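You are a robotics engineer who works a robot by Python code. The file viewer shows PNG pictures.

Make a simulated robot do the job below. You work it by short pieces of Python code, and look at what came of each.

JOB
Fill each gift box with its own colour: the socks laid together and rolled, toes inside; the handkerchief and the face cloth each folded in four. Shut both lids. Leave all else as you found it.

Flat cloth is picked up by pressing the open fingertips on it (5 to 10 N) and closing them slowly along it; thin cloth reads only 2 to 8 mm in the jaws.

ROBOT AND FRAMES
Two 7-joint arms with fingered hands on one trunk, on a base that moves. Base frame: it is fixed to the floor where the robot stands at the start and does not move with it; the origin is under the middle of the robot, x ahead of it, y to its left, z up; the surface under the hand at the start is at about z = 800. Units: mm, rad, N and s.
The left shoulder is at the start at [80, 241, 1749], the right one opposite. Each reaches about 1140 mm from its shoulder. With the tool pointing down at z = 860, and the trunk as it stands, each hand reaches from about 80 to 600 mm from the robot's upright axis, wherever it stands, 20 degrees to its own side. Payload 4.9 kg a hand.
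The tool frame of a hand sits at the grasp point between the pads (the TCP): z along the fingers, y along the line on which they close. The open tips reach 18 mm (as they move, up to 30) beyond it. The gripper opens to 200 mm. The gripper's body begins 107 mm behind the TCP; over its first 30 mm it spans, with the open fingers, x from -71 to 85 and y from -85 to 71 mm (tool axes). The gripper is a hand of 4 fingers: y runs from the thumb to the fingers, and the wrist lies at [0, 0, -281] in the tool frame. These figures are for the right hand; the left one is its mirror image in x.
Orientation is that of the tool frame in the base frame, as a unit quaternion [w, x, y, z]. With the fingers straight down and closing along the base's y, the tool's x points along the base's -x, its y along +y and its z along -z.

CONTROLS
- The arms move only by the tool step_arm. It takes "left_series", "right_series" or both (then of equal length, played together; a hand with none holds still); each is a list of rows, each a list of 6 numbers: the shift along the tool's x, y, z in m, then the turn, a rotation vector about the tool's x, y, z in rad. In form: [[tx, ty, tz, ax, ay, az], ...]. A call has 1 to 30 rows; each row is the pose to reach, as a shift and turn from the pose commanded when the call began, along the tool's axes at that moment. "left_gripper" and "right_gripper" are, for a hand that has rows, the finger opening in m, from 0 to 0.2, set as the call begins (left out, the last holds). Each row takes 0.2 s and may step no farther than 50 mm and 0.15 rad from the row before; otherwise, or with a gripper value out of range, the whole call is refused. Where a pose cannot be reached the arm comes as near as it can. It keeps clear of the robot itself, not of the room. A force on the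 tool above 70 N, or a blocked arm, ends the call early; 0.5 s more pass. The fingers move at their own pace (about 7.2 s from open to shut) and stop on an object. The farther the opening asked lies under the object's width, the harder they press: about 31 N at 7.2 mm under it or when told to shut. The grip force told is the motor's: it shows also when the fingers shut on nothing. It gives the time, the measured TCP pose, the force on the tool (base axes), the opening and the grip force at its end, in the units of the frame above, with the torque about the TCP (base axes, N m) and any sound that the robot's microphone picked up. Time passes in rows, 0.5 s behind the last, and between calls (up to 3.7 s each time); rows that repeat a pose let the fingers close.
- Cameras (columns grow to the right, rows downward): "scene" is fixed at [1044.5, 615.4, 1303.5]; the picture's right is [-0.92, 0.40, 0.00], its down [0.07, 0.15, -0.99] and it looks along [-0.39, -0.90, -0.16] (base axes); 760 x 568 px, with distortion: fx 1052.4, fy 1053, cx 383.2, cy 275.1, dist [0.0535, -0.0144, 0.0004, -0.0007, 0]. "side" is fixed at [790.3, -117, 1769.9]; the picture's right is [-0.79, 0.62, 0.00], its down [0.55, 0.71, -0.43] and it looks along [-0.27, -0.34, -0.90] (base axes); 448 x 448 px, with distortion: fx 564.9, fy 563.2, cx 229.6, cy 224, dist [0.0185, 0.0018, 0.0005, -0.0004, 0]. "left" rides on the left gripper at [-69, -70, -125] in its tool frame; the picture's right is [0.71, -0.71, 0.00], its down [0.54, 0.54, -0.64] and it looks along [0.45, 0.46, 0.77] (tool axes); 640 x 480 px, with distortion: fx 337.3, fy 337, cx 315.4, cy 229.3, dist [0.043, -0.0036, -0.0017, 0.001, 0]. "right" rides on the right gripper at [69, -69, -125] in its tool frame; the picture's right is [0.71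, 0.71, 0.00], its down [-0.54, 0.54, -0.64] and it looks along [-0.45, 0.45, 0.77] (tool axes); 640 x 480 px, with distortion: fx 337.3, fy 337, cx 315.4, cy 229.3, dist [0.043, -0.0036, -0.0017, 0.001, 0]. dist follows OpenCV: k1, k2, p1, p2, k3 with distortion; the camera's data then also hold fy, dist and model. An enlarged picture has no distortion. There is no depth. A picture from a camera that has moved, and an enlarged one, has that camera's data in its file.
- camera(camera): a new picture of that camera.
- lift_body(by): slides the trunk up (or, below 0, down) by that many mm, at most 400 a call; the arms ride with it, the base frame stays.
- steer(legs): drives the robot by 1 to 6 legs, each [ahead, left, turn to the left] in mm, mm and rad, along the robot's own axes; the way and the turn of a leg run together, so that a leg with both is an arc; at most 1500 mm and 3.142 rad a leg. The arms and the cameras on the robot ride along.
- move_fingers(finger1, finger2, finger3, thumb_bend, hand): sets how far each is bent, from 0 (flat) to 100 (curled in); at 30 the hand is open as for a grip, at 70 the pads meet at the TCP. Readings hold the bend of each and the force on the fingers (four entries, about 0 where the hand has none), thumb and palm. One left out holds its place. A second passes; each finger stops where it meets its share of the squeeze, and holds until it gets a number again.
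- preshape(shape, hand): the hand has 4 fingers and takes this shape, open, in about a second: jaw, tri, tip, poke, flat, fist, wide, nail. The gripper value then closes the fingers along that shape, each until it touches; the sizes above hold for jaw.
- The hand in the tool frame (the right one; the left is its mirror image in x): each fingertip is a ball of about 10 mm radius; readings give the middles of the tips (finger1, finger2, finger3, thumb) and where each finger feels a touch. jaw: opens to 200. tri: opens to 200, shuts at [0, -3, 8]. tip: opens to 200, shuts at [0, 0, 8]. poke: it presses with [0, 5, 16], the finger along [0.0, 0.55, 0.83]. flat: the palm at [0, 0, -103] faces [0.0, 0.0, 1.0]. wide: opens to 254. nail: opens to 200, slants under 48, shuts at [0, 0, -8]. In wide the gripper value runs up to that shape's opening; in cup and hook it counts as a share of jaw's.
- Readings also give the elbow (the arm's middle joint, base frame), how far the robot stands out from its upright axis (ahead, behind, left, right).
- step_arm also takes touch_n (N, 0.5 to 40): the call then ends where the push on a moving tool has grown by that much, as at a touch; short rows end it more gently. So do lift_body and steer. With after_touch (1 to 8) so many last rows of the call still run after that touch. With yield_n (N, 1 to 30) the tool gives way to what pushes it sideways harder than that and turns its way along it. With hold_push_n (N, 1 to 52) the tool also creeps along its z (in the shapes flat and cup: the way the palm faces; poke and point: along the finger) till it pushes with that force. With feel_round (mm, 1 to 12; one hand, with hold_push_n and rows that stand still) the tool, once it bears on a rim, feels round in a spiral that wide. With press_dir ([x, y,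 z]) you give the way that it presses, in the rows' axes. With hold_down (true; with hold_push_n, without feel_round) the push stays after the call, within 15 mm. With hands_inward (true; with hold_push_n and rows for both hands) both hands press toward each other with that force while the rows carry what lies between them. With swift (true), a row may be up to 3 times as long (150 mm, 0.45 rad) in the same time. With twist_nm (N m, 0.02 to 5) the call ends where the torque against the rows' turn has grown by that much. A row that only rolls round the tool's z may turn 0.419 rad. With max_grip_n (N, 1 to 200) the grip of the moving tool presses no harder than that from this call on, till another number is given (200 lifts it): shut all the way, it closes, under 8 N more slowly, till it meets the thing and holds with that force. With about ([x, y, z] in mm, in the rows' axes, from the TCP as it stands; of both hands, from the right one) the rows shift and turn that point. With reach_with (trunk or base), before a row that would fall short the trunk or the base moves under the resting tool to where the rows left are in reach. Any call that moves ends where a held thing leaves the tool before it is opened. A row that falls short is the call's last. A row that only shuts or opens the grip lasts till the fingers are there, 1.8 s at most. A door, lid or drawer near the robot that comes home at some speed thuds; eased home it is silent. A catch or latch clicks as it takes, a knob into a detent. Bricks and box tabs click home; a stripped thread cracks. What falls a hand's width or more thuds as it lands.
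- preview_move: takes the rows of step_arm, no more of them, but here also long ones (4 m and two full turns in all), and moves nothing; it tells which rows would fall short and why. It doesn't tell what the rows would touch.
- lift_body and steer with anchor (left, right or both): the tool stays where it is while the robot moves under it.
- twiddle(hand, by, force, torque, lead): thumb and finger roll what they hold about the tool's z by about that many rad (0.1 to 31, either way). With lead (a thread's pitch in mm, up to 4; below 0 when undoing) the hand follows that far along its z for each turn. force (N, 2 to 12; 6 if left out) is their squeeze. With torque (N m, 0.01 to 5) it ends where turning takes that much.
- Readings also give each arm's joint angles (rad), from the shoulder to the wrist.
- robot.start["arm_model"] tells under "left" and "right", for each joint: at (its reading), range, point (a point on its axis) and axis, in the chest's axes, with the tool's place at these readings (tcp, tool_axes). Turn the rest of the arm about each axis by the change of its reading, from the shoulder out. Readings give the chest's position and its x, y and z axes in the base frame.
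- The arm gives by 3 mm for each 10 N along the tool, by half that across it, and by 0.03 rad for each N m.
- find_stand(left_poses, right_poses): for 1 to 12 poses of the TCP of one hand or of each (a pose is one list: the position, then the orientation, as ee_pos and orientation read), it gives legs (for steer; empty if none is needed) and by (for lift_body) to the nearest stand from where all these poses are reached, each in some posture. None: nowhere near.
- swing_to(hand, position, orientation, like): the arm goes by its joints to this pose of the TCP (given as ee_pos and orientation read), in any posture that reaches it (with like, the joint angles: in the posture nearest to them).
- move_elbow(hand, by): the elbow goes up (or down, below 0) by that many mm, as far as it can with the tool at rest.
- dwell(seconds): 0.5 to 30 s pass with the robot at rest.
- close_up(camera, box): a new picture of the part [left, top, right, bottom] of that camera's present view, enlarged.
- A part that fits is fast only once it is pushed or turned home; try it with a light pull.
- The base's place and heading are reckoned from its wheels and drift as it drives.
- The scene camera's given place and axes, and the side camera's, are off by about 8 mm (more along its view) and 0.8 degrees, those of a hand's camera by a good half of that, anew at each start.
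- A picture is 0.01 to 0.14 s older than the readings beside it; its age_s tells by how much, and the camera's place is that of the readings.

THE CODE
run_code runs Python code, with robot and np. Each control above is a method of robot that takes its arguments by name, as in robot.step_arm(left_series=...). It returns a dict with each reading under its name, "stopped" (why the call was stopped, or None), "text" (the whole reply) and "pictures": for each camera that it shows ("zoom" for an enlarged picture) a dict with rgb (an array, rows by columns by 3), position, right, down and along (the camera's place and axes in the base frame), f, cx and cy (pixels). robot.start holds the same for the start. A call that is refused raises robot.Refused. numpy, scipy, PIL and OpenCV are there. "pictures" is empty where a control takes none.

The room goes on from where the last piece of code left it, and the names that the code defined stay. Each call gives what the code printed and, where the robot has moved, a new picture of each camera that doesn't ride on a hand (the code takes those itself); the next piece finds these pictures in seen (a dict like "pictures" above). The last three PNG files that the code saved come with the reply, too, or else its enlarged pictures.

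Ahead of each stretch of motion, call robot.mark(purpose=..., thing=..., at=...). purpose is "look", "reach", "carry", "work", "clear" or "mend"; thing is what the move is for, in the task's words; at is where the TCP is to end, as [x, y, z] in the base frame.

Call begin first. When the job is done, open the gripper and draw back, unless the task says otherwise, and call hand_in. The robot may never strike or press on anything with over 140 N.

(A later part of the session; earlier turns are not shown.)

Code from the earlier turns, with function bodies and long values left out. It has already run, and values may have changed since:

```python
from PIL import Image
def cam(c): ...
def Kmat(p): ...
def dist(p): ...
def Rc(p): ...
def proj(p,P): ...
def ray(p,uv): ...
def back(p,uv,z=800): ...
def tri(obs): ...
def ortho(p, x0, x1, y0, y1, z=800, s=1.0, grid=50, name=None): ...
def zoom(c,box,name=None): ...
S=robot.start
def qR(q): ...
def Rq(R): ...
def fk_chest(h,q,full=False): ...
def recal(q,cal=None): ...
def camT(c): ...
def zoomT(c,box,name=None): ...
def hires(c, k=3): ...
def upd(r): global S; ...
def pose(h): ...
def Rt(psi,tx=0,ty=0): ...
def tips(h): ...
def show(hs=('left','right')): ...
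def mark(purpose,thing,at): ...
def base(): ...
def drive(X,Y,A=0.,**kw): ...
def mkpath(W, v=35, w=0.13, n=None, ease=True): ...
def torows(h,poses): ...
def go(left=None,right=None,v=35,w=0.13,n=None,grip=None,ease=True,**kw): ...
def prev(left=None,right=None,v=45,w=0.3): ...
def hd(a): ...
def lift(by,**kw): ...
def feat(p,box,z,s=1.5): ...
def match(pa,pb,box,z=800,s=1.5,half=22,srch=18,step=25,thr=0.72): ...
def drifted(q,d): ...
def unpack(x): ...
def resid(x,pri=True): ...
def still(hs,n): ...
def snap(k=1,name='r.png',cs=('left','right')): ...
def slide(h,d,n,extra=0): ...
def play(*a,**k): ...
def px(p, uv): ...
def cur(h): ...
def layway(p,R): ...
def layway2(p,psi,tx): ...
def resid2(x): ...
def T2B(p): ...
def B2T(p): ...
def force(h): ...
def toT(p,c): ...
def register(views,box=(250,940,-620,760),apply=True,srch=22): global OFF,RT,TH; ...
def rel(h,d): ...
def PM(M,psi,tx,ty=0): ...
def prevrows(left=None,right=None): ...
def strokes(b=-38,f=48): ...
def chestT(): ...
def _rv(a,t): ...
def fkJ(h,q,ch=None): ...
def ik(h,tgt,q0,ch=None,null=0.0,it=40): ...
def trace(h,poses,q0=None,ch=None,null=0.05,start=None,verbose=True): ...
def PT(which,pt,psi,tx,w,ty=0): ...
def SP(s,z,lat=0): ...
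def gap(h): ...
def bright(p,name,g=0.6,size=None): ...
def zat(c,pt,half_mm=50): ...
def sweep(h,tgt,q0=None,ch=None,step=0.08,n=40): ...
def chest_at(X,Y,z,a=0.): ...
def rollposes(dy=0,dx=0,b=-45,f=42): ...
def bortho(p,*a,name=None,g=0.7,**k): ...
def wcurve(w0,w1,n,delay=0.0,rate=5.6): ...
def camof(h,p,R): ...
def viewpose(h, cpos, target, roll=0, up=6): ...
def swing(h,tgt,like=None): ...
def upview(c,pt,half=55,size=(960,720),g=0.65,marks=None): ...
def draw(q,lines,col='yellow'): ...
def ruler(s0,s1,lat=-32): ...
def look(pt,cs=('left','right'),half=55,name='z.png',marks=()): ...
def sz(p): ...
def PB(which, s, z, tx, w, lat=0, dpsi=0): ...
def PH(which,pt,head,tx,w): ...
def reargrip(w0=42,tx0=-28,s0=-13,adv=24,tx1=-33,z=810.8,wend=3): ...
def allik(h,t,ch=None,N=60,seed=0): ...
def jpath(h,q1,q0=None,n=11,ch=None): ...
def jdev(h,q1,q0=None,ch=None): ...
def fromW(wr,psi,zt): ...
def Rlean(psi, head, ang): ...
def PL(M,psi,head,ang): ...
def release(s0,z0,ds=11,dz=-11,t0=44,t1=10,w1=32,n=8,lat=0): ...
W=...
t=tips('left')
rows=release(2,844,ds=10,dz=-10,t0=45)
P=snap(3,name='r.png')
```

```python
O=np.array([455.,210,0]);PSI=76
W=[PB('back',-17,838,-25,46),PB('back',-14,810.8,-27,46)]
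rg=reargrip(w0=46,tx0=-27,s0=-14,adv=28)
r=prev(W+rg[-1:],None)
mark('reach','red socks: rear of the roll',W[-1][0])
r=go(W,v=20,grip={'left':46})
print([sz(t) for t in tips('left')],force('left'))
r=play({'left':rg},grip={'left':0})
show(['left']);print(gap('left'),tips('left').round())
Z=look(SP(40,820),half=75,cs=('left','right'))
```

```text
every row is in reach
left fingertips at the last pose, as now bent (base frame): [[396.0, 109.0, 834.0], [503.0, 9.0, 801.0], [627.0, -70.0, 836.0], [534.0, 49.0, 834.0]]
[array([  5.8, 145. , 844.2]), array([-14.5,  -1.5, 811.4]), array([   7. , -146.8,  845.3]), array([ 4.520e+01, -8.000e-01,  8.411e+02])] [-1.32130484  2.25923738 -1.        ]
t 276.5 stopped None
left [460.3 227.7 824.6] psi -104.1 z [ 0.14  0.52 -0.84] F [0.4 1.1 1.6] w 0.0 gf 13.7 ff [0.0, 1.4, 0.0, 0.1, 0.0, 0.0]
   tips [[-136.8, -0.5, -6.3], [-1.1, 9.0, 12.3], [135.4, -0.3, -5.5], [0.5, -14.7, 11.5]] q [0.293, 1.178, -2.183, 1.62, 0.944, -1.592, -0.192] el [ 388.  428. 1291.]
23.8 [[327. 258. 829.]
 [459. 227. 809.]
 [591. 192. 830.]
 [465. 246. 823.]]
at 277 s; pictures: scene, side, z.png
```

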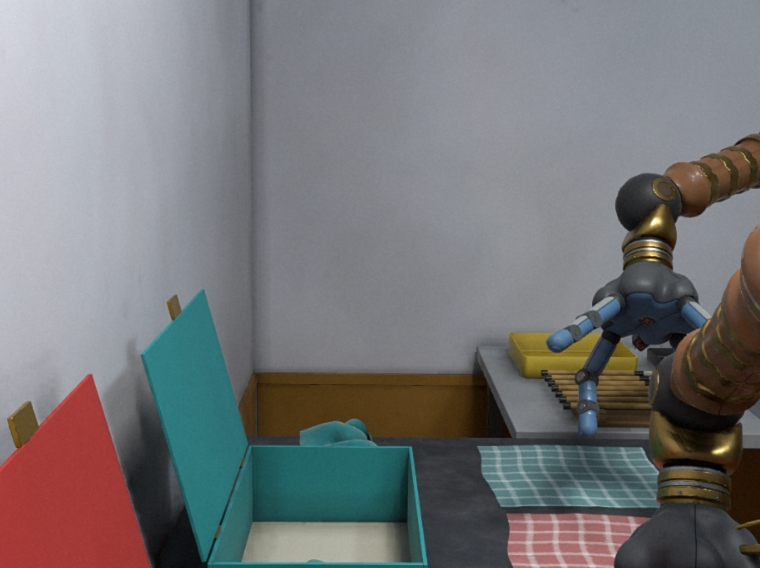

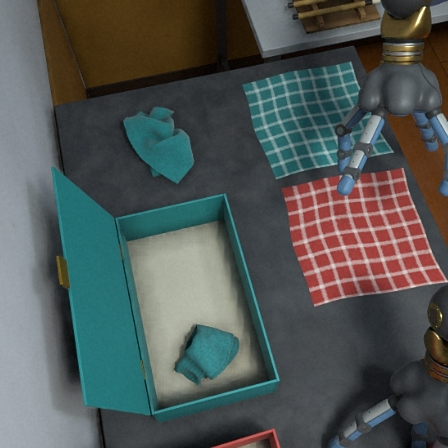

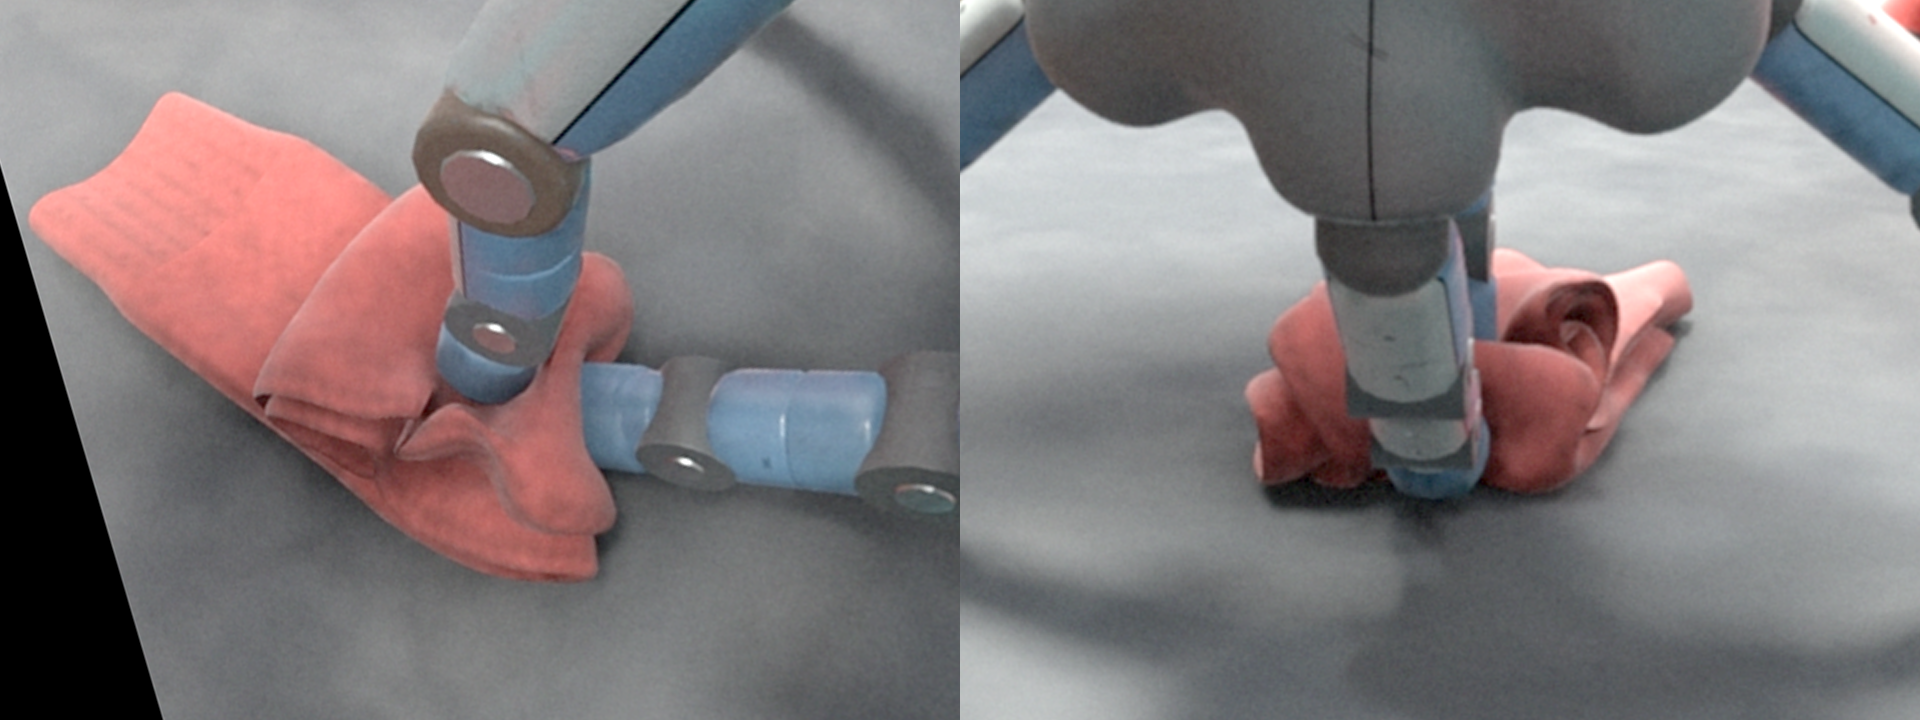

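```python
W=[PH('mid',(464,245,837),75,-15,3),PH('mid',(468,262,858),72,15,3),PH('mid',(473,279,870),68,45,3),PH('mid',(477,290,870),65,62,3),PH('mid',(482,302,864),64,61,3),PH('mid',(488,315,851),63,54,3),PH('mid',(495,329,838),63,45,3)]
r=prev(W,None)
mark('work','red socks: last turn of the roll',W[-1][0])
r=go(W,v=25,w=0.12)
show(['left']);print(gap('left'),tips('left').round())
Z=look((488,315,825),half=75)
```

```text
every row is in reach
left fingertips at the last pose, as now bent (base frame): [[510.0, 212.0, 845.0], [581.0, 99.0, 840.0], [678.0, 6.0, 845.0], [594.0, 109.0, 824.0]]
t 280.8 stopped None
left [498.3 335.2 843. ] psi -117.2 z [-0.32 -0.63 -0.71] F [-1.1 -3.7  3. ] w 0.0 gf 13.6 ff [0.0, 0.0, 0.0, 0.0, 0.0, 0.0]
   tips [[-114.8, -0.2, 6.2], [0.4, 10.2, 12.7], [114.7, -0.2, 6.2], [-0.6, -12.2, 11.4]] q [0.958, 1.026, -1.888, 1.192, 1.958, -1.286, -1.937] el [ 239.  628. 1241.]
22.5 [[394. 384. 839.]
 [491. 321. 841.]
 [598. 279. 838.]
 [498. 336. 826.]]
at 281 s; pictures: scene, side, z.png
```

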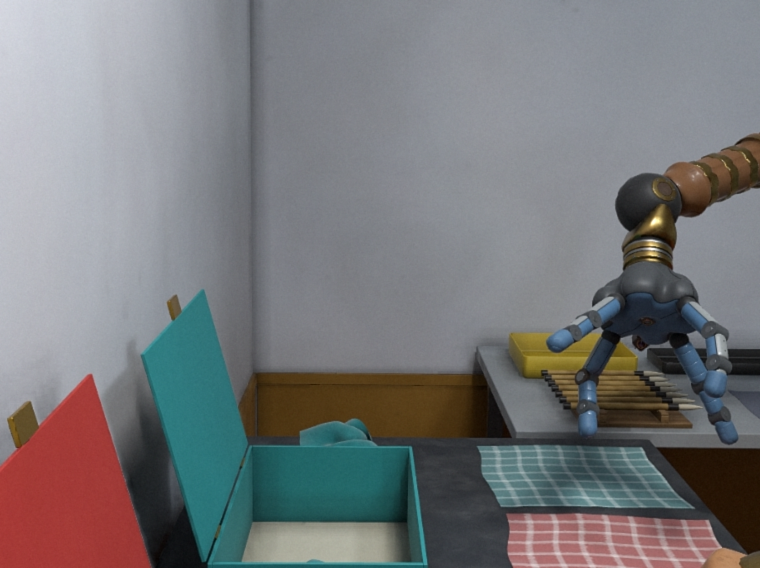

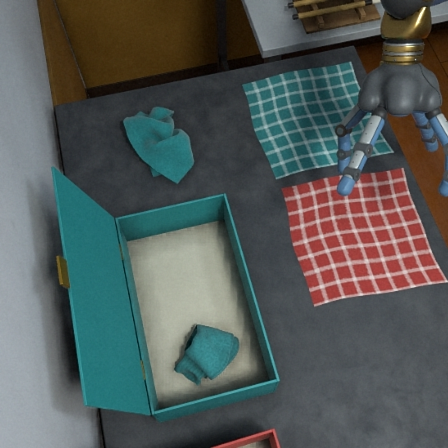

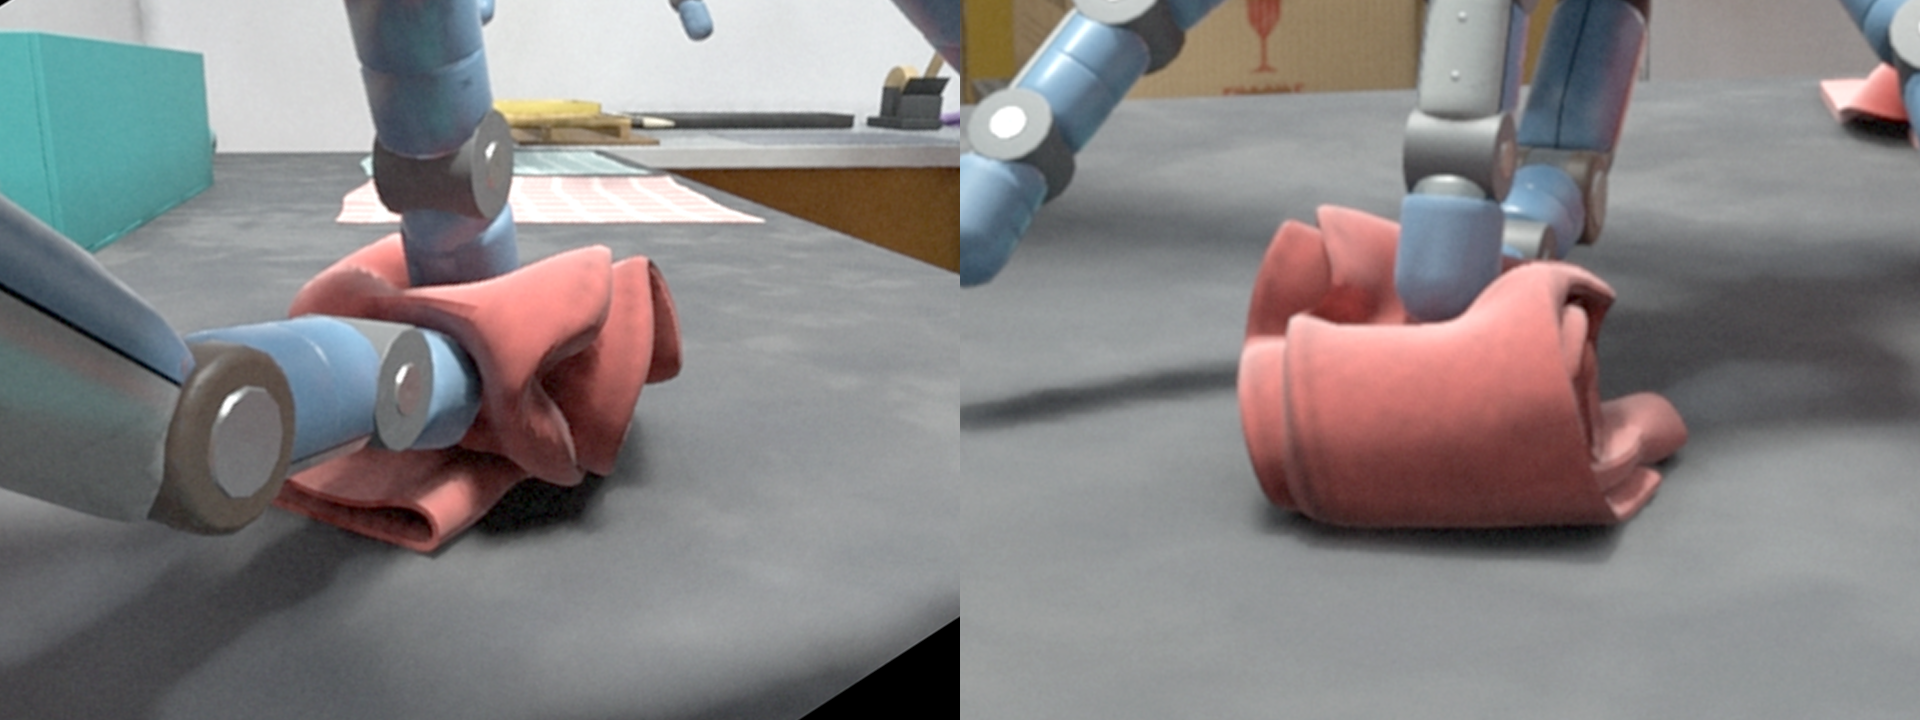

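```python
t=tips('left');O=np.array([t[1][0],t[1][1],0]);PSI=63
rows=release(3,844,ds=16,dz=-8,t0=45)
print('idle tip X',(rows[-1][0]+rows[-1][1]@np.array([152,0,-13])).round())
mark('work','red socks: press the roll and let go',rows[-1][0])
r=play({'left':rows},grip={'left':32})
print([sz(t) for t in tips('left')],force('left'))
r=go([PB('back',14,860,3,34),PB('mid',8,895,0,40)],v=20,grip={'left':100})
show(['left'])
Z=look(SP(10,820),half=75,cs=('left','right'))
P=snap(3,name='r.png');a=bortho(P['left'],400,720,200,520,z=820,s=2.5,grid=25,name='o.png')
```

```text
idle tip X [649. 295. 852.]
[array([ 49.4, 146.3, 853.1]), array([2.010e+01, 4.000e-01, 8.358e+02]), array([  50.4, -144.9,  853.7]), array([7.170e+01, 2.000e-01, 8.274e+02])] [-0.42078107  1.45359667 -0.5       ]
t 284.7 stopped None
left [495.  327.7 902.7] psi -117.1 z [ 0. -0. -1.] F [-0.5  0.6  1.4] w 99.4 gf 0.0 ff [0.0, 0.0, 0.0, 0.0, 0.0, 0.1]
   tips [[-145.9, 0.0, -13.8], [-0.3, 60.1, 8.0], [145.3, -0.2, -14.5], [0.7, -59.4, 7.6]] q [0.845, 1.389, -2.122, 1.861, 1.199, -1.108, -0.89] el [ 307.  646. 1381.]
at 285 s; pictures: scene, side, z.png, r.png, o.png
```

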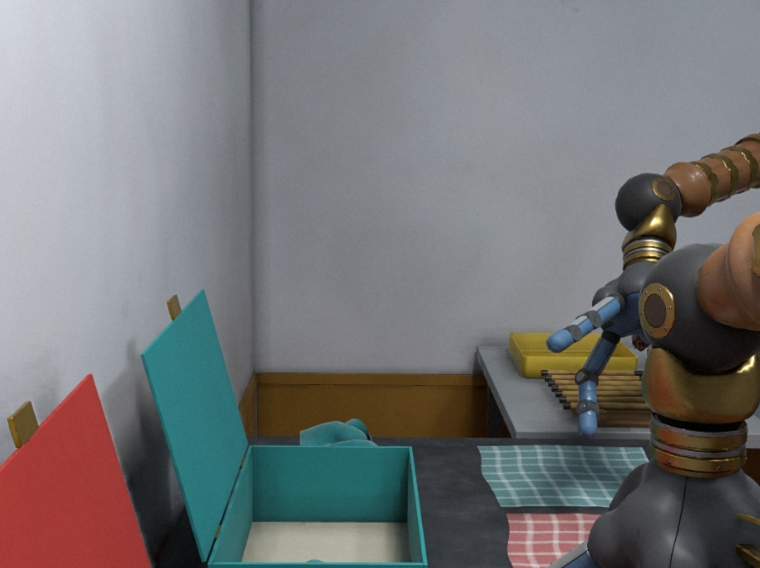

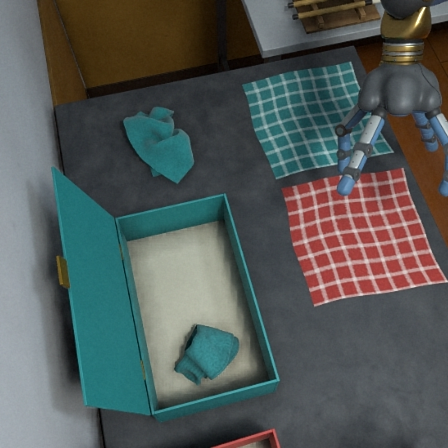

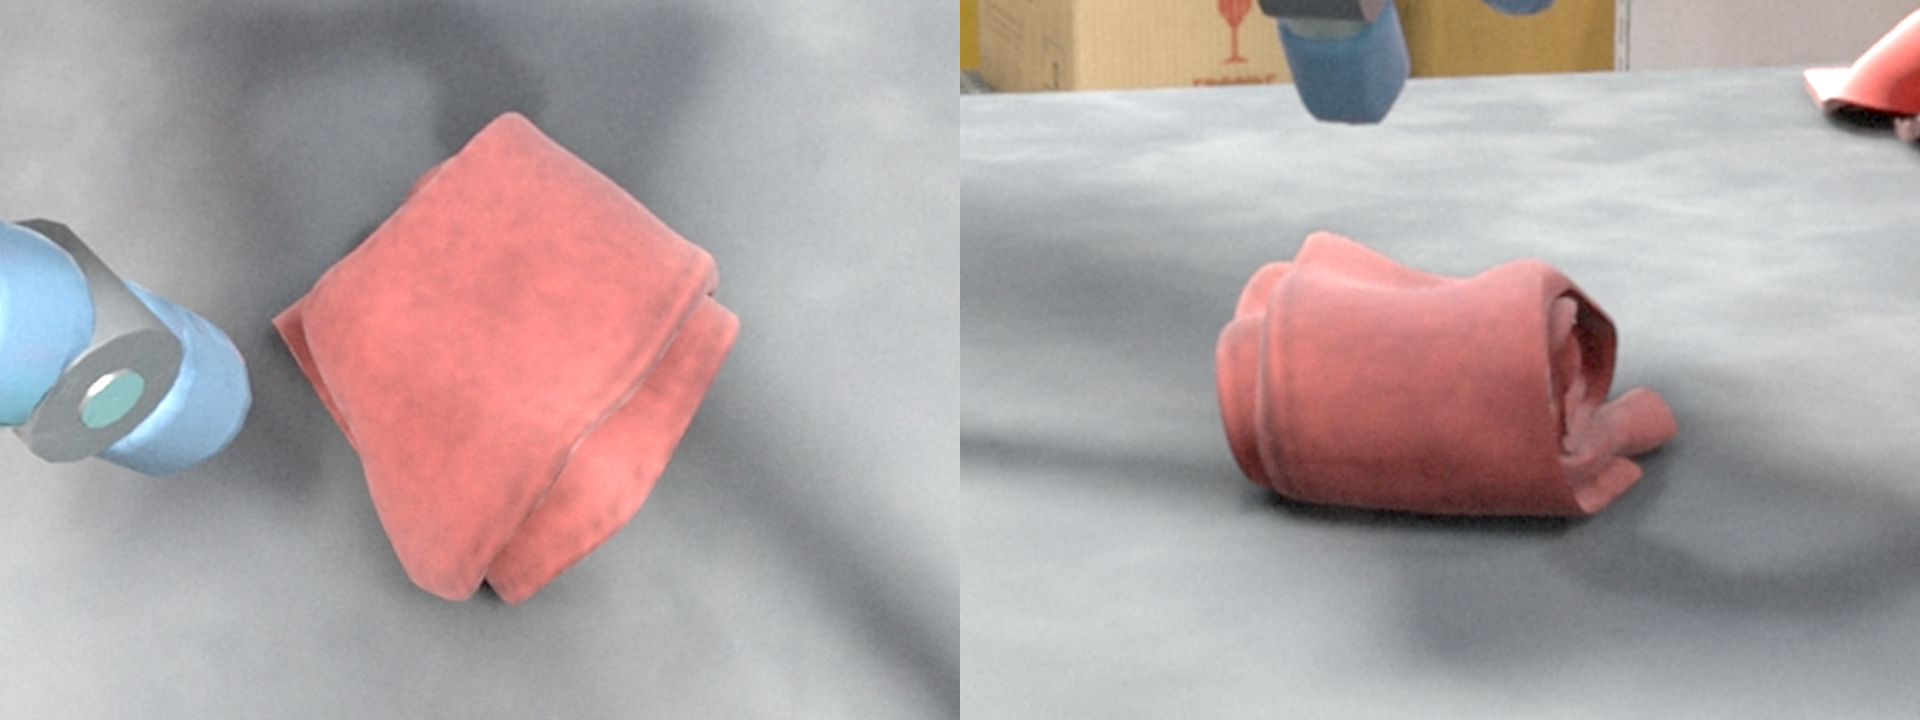

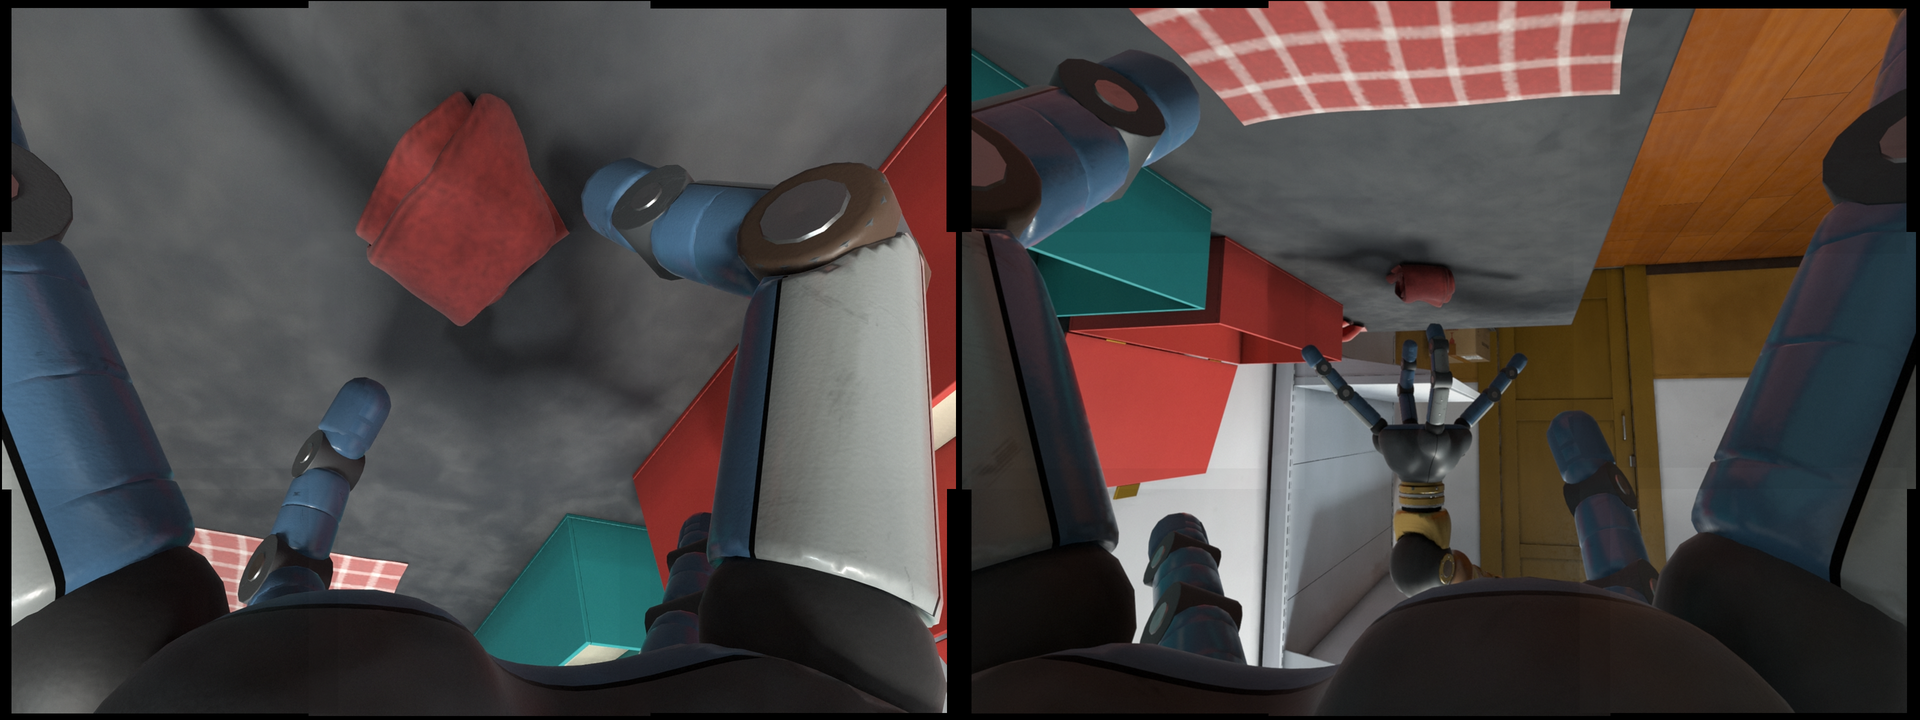

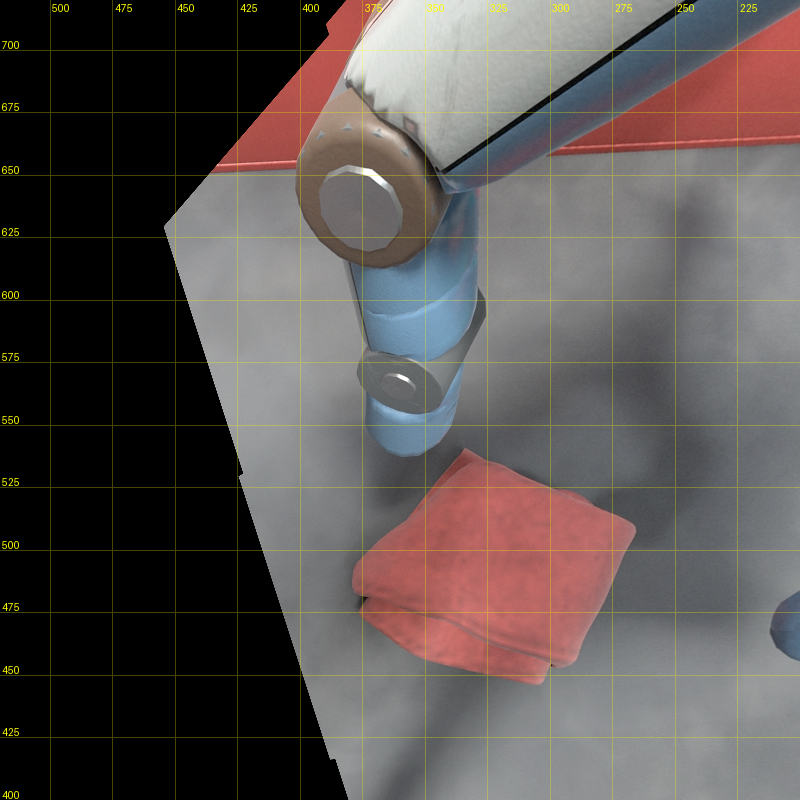

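```python
c0=np.array([495.5,321,811.5])
mark('reach','red socks: grip the roll',c0)
r=go([PM(c0+[0,0,30],-119,0),PM(c0,-119,0)],v=24,grip={'left':102},max_grip_n=14)
print(force('left'),tips('left').round())
r=play(still(['left'],14),grip={'left':18})
show(['left']);print(gap('left'))
Z=look(c0+[0,0,15],half=75)
```

```text
[1.64051433 1.48617386 0.9       ] [[368. 391. 834.]
 [466. 268. 812.]
 [623. 250. 834.]
 [525. 372. 812.]]
t 290.3 stopped None
left [495.6 320.5 819.4] psi -119.0 z [-0. -0. -1.] F [1.6 1.3 0.6] w 22.7 gf 13.7 ff [0.0, 0.1, 0.1, 0.1, 0.0, 0.1]
   tips [[-115.2, -0.2, 6.7], [-0.3, 16.2, 5.5], [115.8, -0.5, 7.4], [0.4, -17.1, 6.0]] q [0.791, 1.274, -2.192, 1.703, 1.133, -1.028, -0.946] el [ 311.  618. 1329.]
33.3
at 290 s; pictures: scene, side, z.png
```

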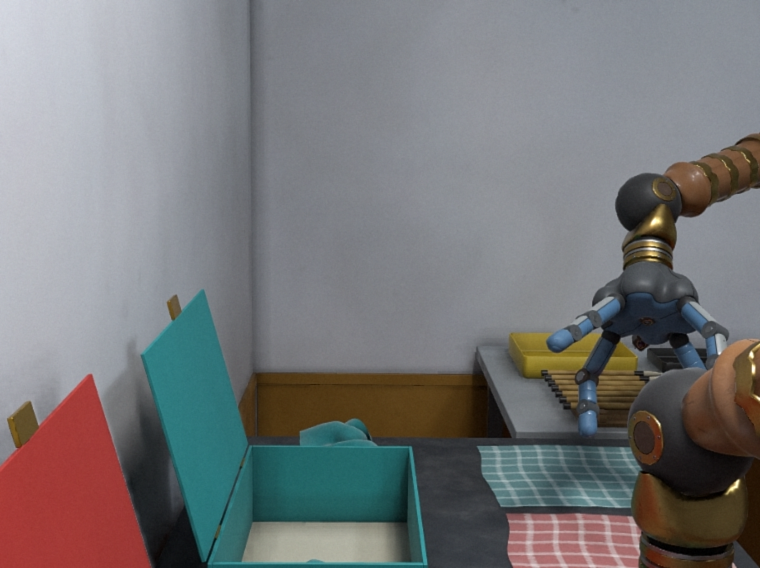

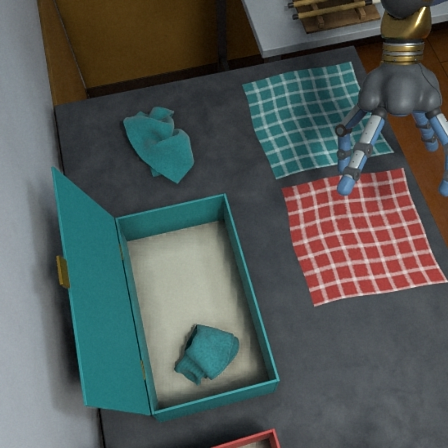

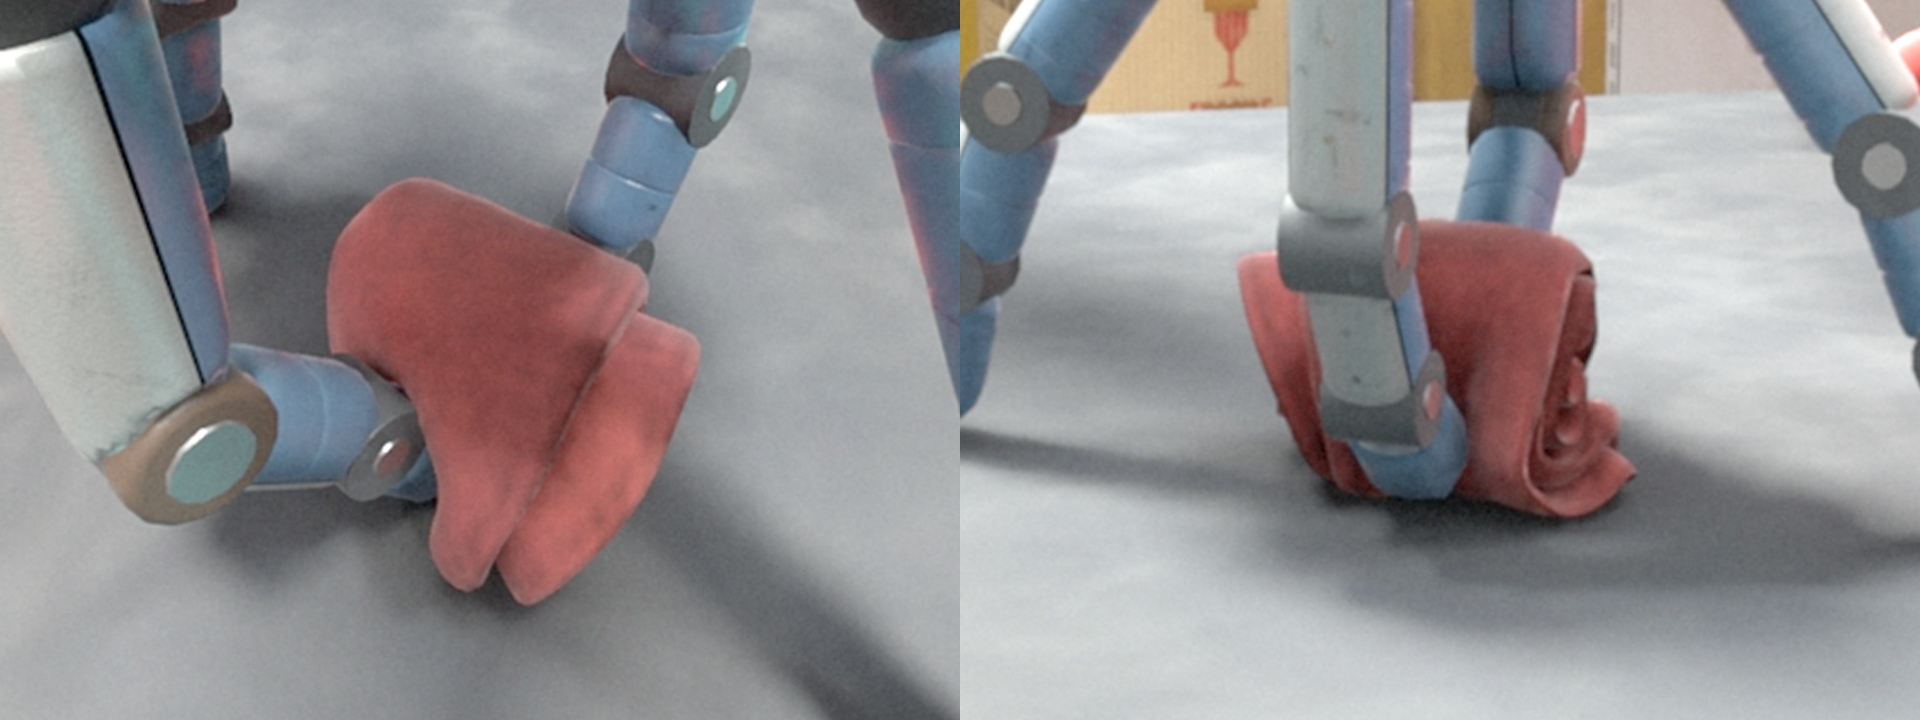

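```python
W=[PM((497,320,850),-120,0),PM((560,300,945),-125,0)]
mark('carry','red socks: into the red box',(772,240,835))
r=go(W,v=26)
r=upd(robot.move_fingers(finger1=46,finger3=46,hand='left'))
W=[PL((690,262,970),-131,120,6),PL((765,242,955),-135,120,10)]
r=prev(W+[PL((772,240,828),-135,120,9)],None)
r=go(W,v=30)
show(['left']);print(gap('left'),S['left_bend'])
P=snap(3)
a=bortho(P['left'],620,920,100,520,z=894,s=2,grid=50);b=bortho(P['right'],620,920,100,520,z=894,s=2,grid=50)
Image.fromarray(np.hstack([a,b])).save('o.png')
```

```text
every row is in reach
left fingertips at the last pose, as now bent (base frame): [[771.0, -4.0, 809.0], [790.0, -97.0, 831.0], [840.0, -182.0, 838.0], [820.0, -84.0, 829.0]]
t 296.0 stopped None
left [764.4 242.2 962.1] psi -134.9 z [ 0.08 -0.15 -0.99] F [-2.6  0.2 -2.3] w 58.0 gf 0.0 ff [0.1, 0.0, 0.1, 0.0, 0.0, 0.0]
   tips [[-71.8, 0.0, 8.2], [2.2, 15.6, 6.3], [75.0, -0.9, 9.8], [0.8, -16.3, 6.1]] q [0.44, 1.351, -1.817, 1.061, 1.564, -1.091, -1.728] el [ 401.  491. 1375.]
31.9 [46.0, 69.0, 44.0, 66.0]
at 296 s; pictures: scene, side, r.png, o.png
```

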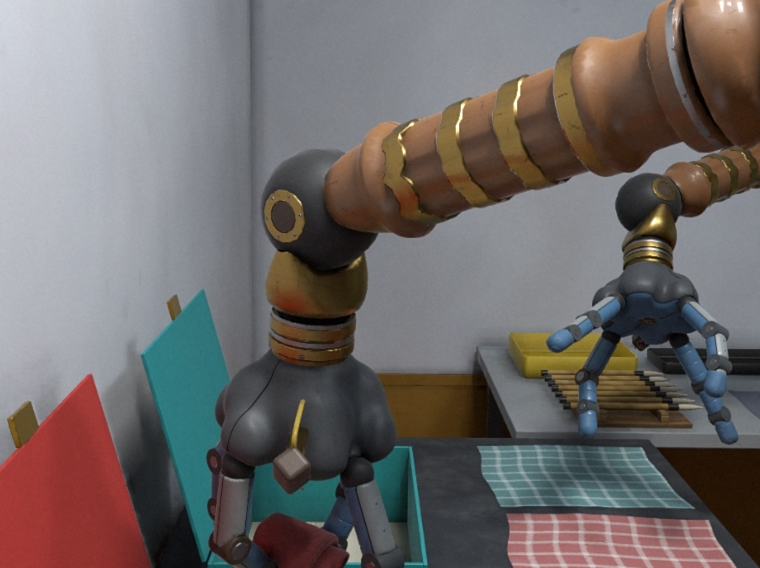

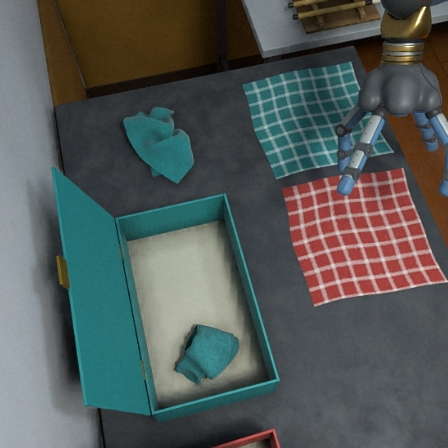

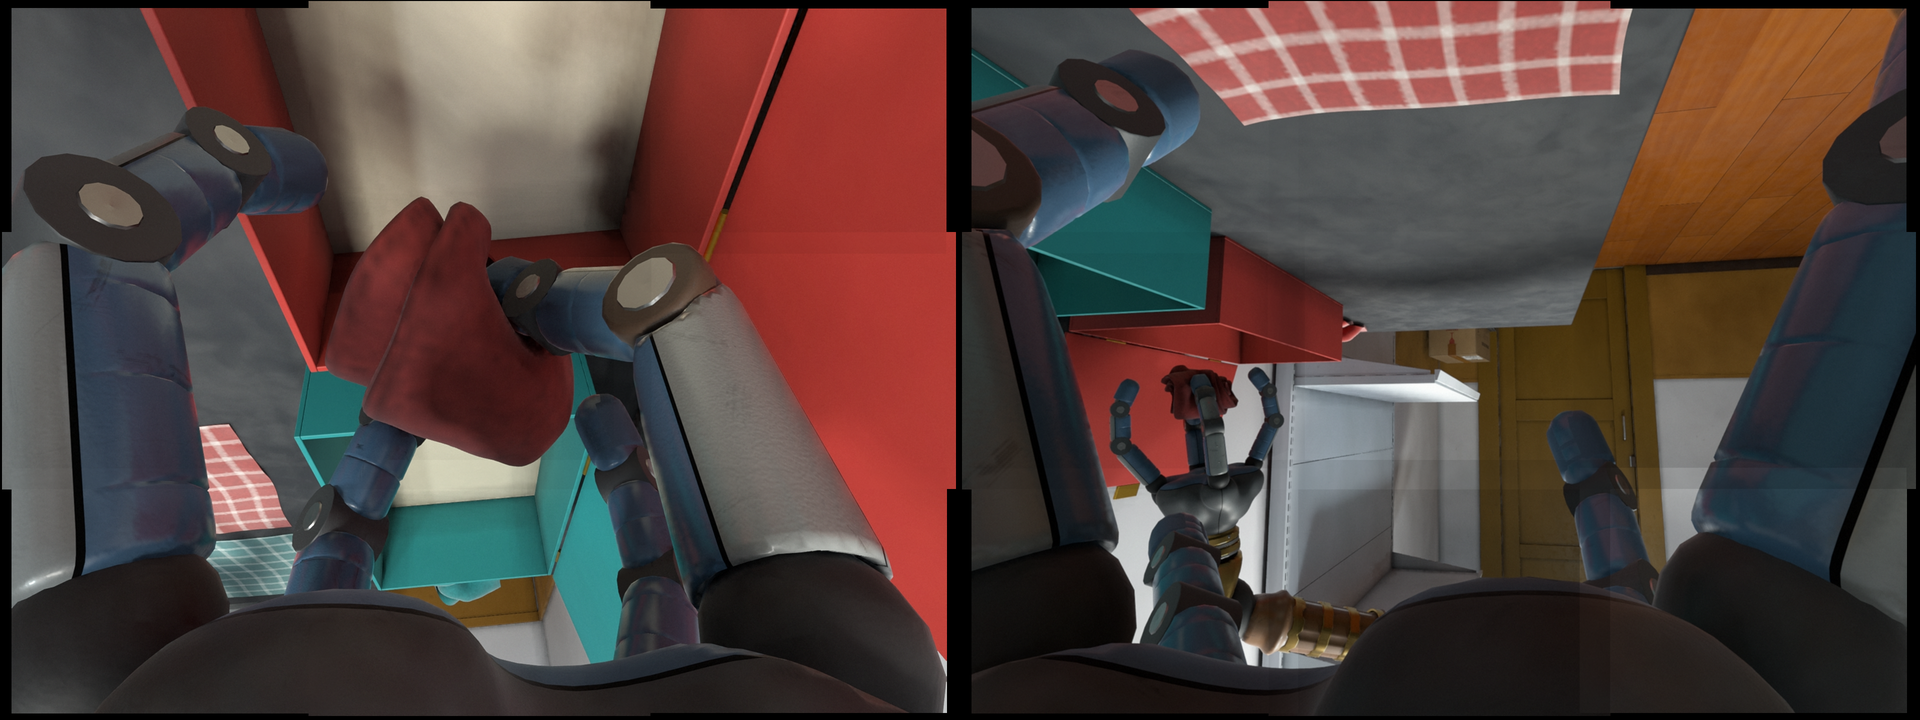

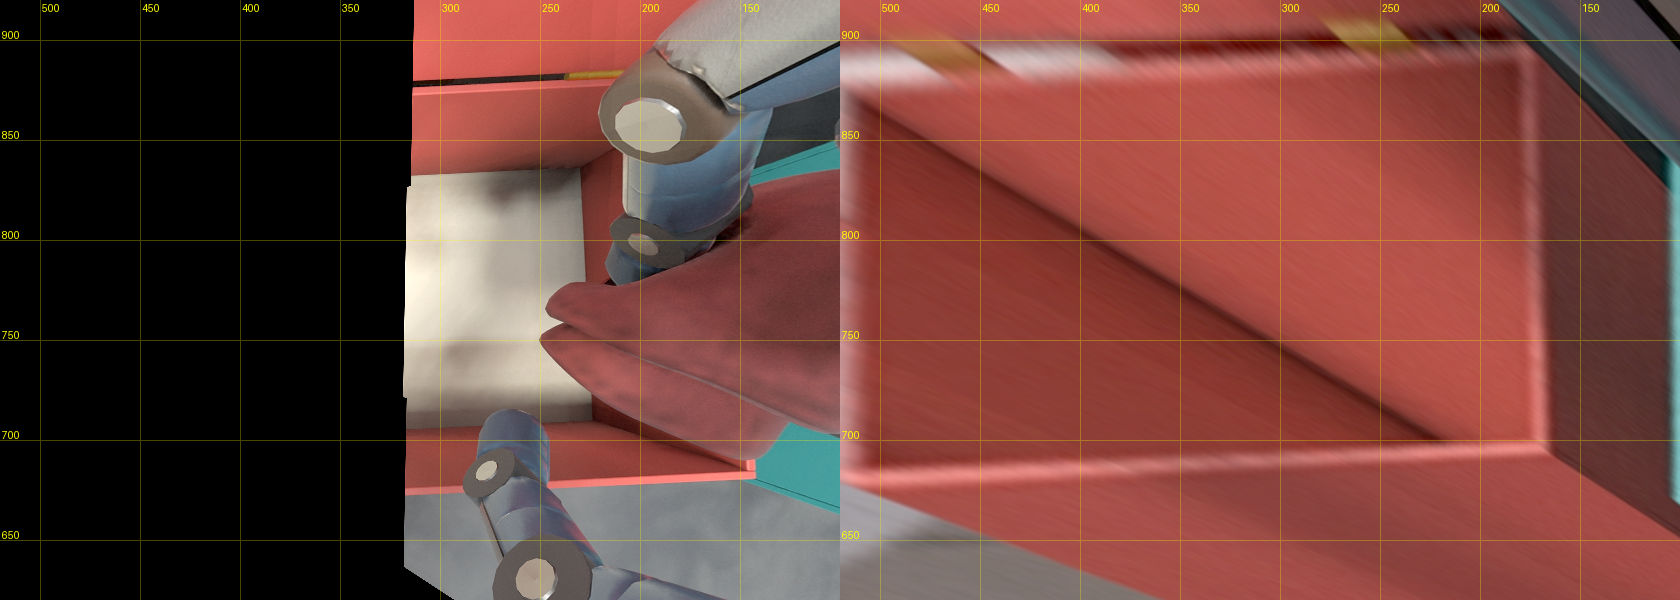

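```python
W=[PL((777,237,905),-134,120,10),PL((778,236,829),-133,120,7)]
r=go(W,v=20,max_grip_n=30)
show(['left']);print(tips('left').round())
mark('clear','red socks: let go in the box',W[-1][0])
r=upd(robot.move_fingers(finger2=46,thumb_bend=46,hand='left'))
show(['left']);print(S['left_bend'])
Z=look((778,236,830),cs=('left',),half=90)
```

```text
t 298.2 stopped None
left [778.  235.1 835.4] psi -133.0 z [ 0.05 -0.11 -0.99] F [ 0.4  0.3 -0.2] w 56.9 gf 0.0 ff [0.1, 0.1, 0.0, 0.0, 0.1, 0.0]
   tips [[-69.2, 0.2, 7.6], [2.2, 15.6, 6.3], [70.6, 0.3, 8.2], [0.8, -16.3, 6.1]] q [0.173, 1.162, -1.77, 0.524, 1.614, -1.026, -1.967] el [ 399.  373. 1298.]
[[728. 281. 820.]
 [769. 222. 830.]
 [830. 186. 835.]
 [790. 246. 829.]]
t 300.3 stopped None
left [777.1 236.3 837. ] psi -133.0 z [ 0.06 -0.1  -0.99] F [ 0.9  1.  -0.4] w 83.9 gf 0.0 ff [0.0, 0.0, 0.0, 0.1, 0.1, 0.0]
   tips [[-69.2, 0.2, 7.6], [0.1, 68.7, 7.8], [70.6, 0.3, 8.2], [-0.3, -69.9, 7.9]] q [0.185, 1.166, -1.775, 0.548, 1.606, -1.025, -1.953] el [ 400.  379. 1300.]
[46.0, 46.0, 46.0, 46.0]
at 300 s; pictures: scene, side, z.png
```

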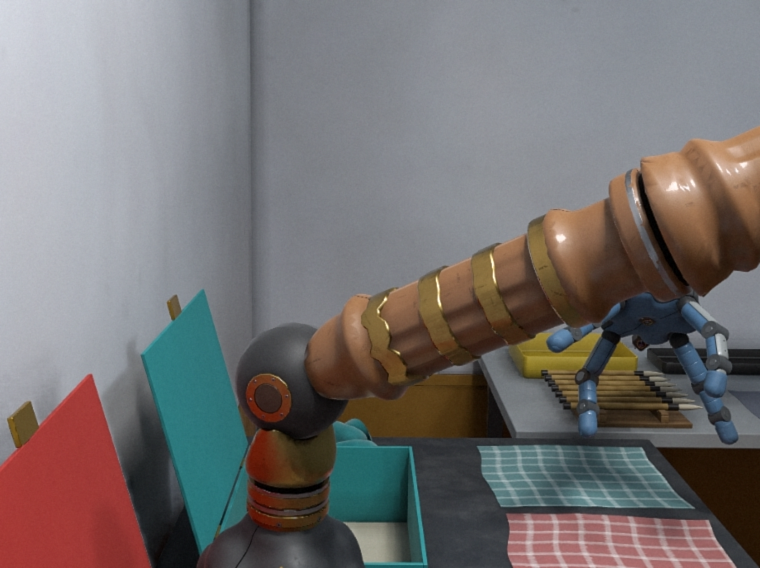

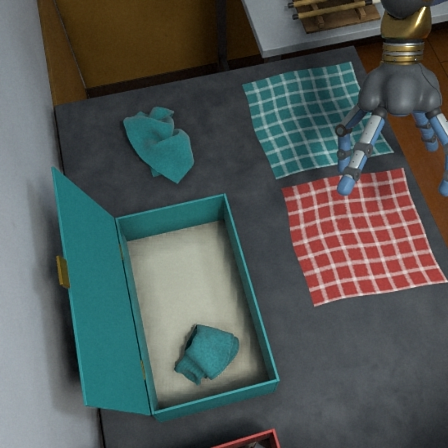

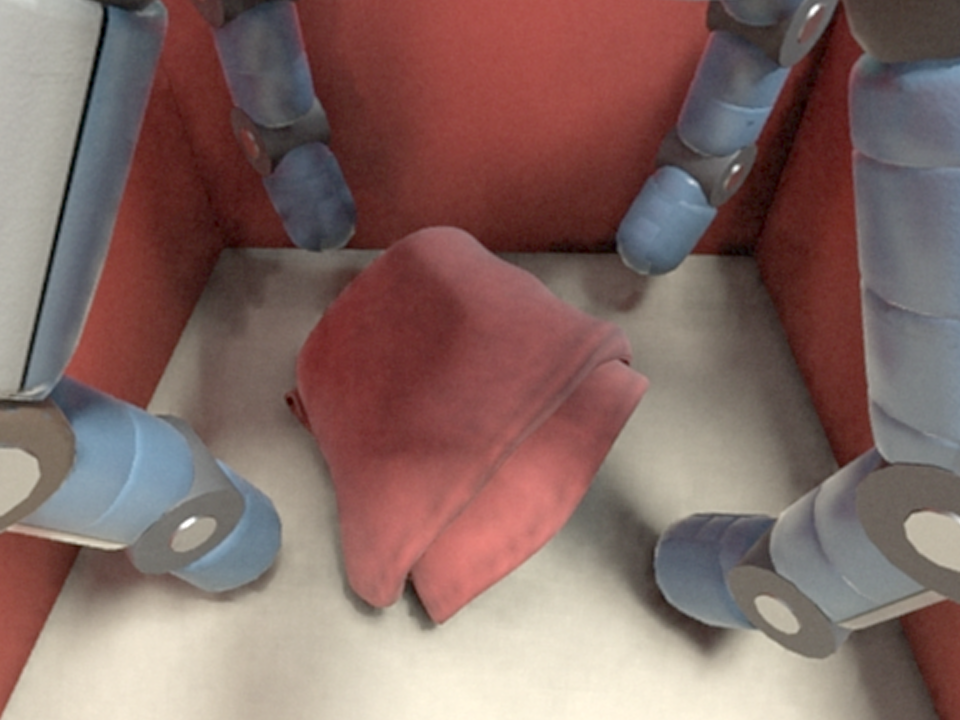

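```python
W=[PL((775,240,868),-133,120,5),PL((760,296,872),-133,120,0),PL((745,300,872),-133,120,0)]
mark('mend','red gift box back to its place',(728,300,880))
r=go(W,v=22)
r=go([PM((728,300,872),-133,0)],v=6)
show(['left'])
sd=camT('side');sc=camT('scene')
Z=look((665,150,894),cs=('side',),half=60,marks=[(659.5,153.7,894),(683.9,153.7,894)])
```

```text
t 304.6 stopped None
left [728.  300.2 879.6] psi -133.2 z [ 0.    0.01 -1.  ] F [-0.2  0.5 -0.5] w 87.1 gf 0.1 ff [0.1, 0.0, 0.1, 0.0, 0.0, 0.0]
   tips [[-71.7, 2.0, 8.1], [-0.7, 69.1, 7.8], [70.6, 0.3, 8.2], [-0.3, -69.9, 7.9]] q [0.421, 1.283, -1.918, 0.976, 1.506, -1.124, -1.707] el [ 394.  481. 1343.]
Traceback (most recent call last):
  File "code115", line 7, in <module>
    Z=look((665,150,894),cs=('side',),half=60,marks=[(659.5,153.7,894),(683.9,153.7,894)])
  File "code46", line 23, in look
    Image.fromarray(np.hstack([draw(Z[c],marks) for c in cs])).save(name);return Z
                               ~~~~^^^^^^^^^^^^
  File "code46", line 16, in draw
    u=proj(q,L_[0])[0];d.ellipse([u[0]-2,u[1]-2,u[0]+2,u[1]+2],fill=col);d.text(u+3,L_[1],fill=col)
      ~~~~^^^^^^^^^
  File "code2", line 15, in proj
    P=np.asarray(P,float).reshape(-1,3)
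ValueError: cannot reshape array of size 1 into shape (3)
at 305 s; pictures: scene, side, 1017_zoom.png
```

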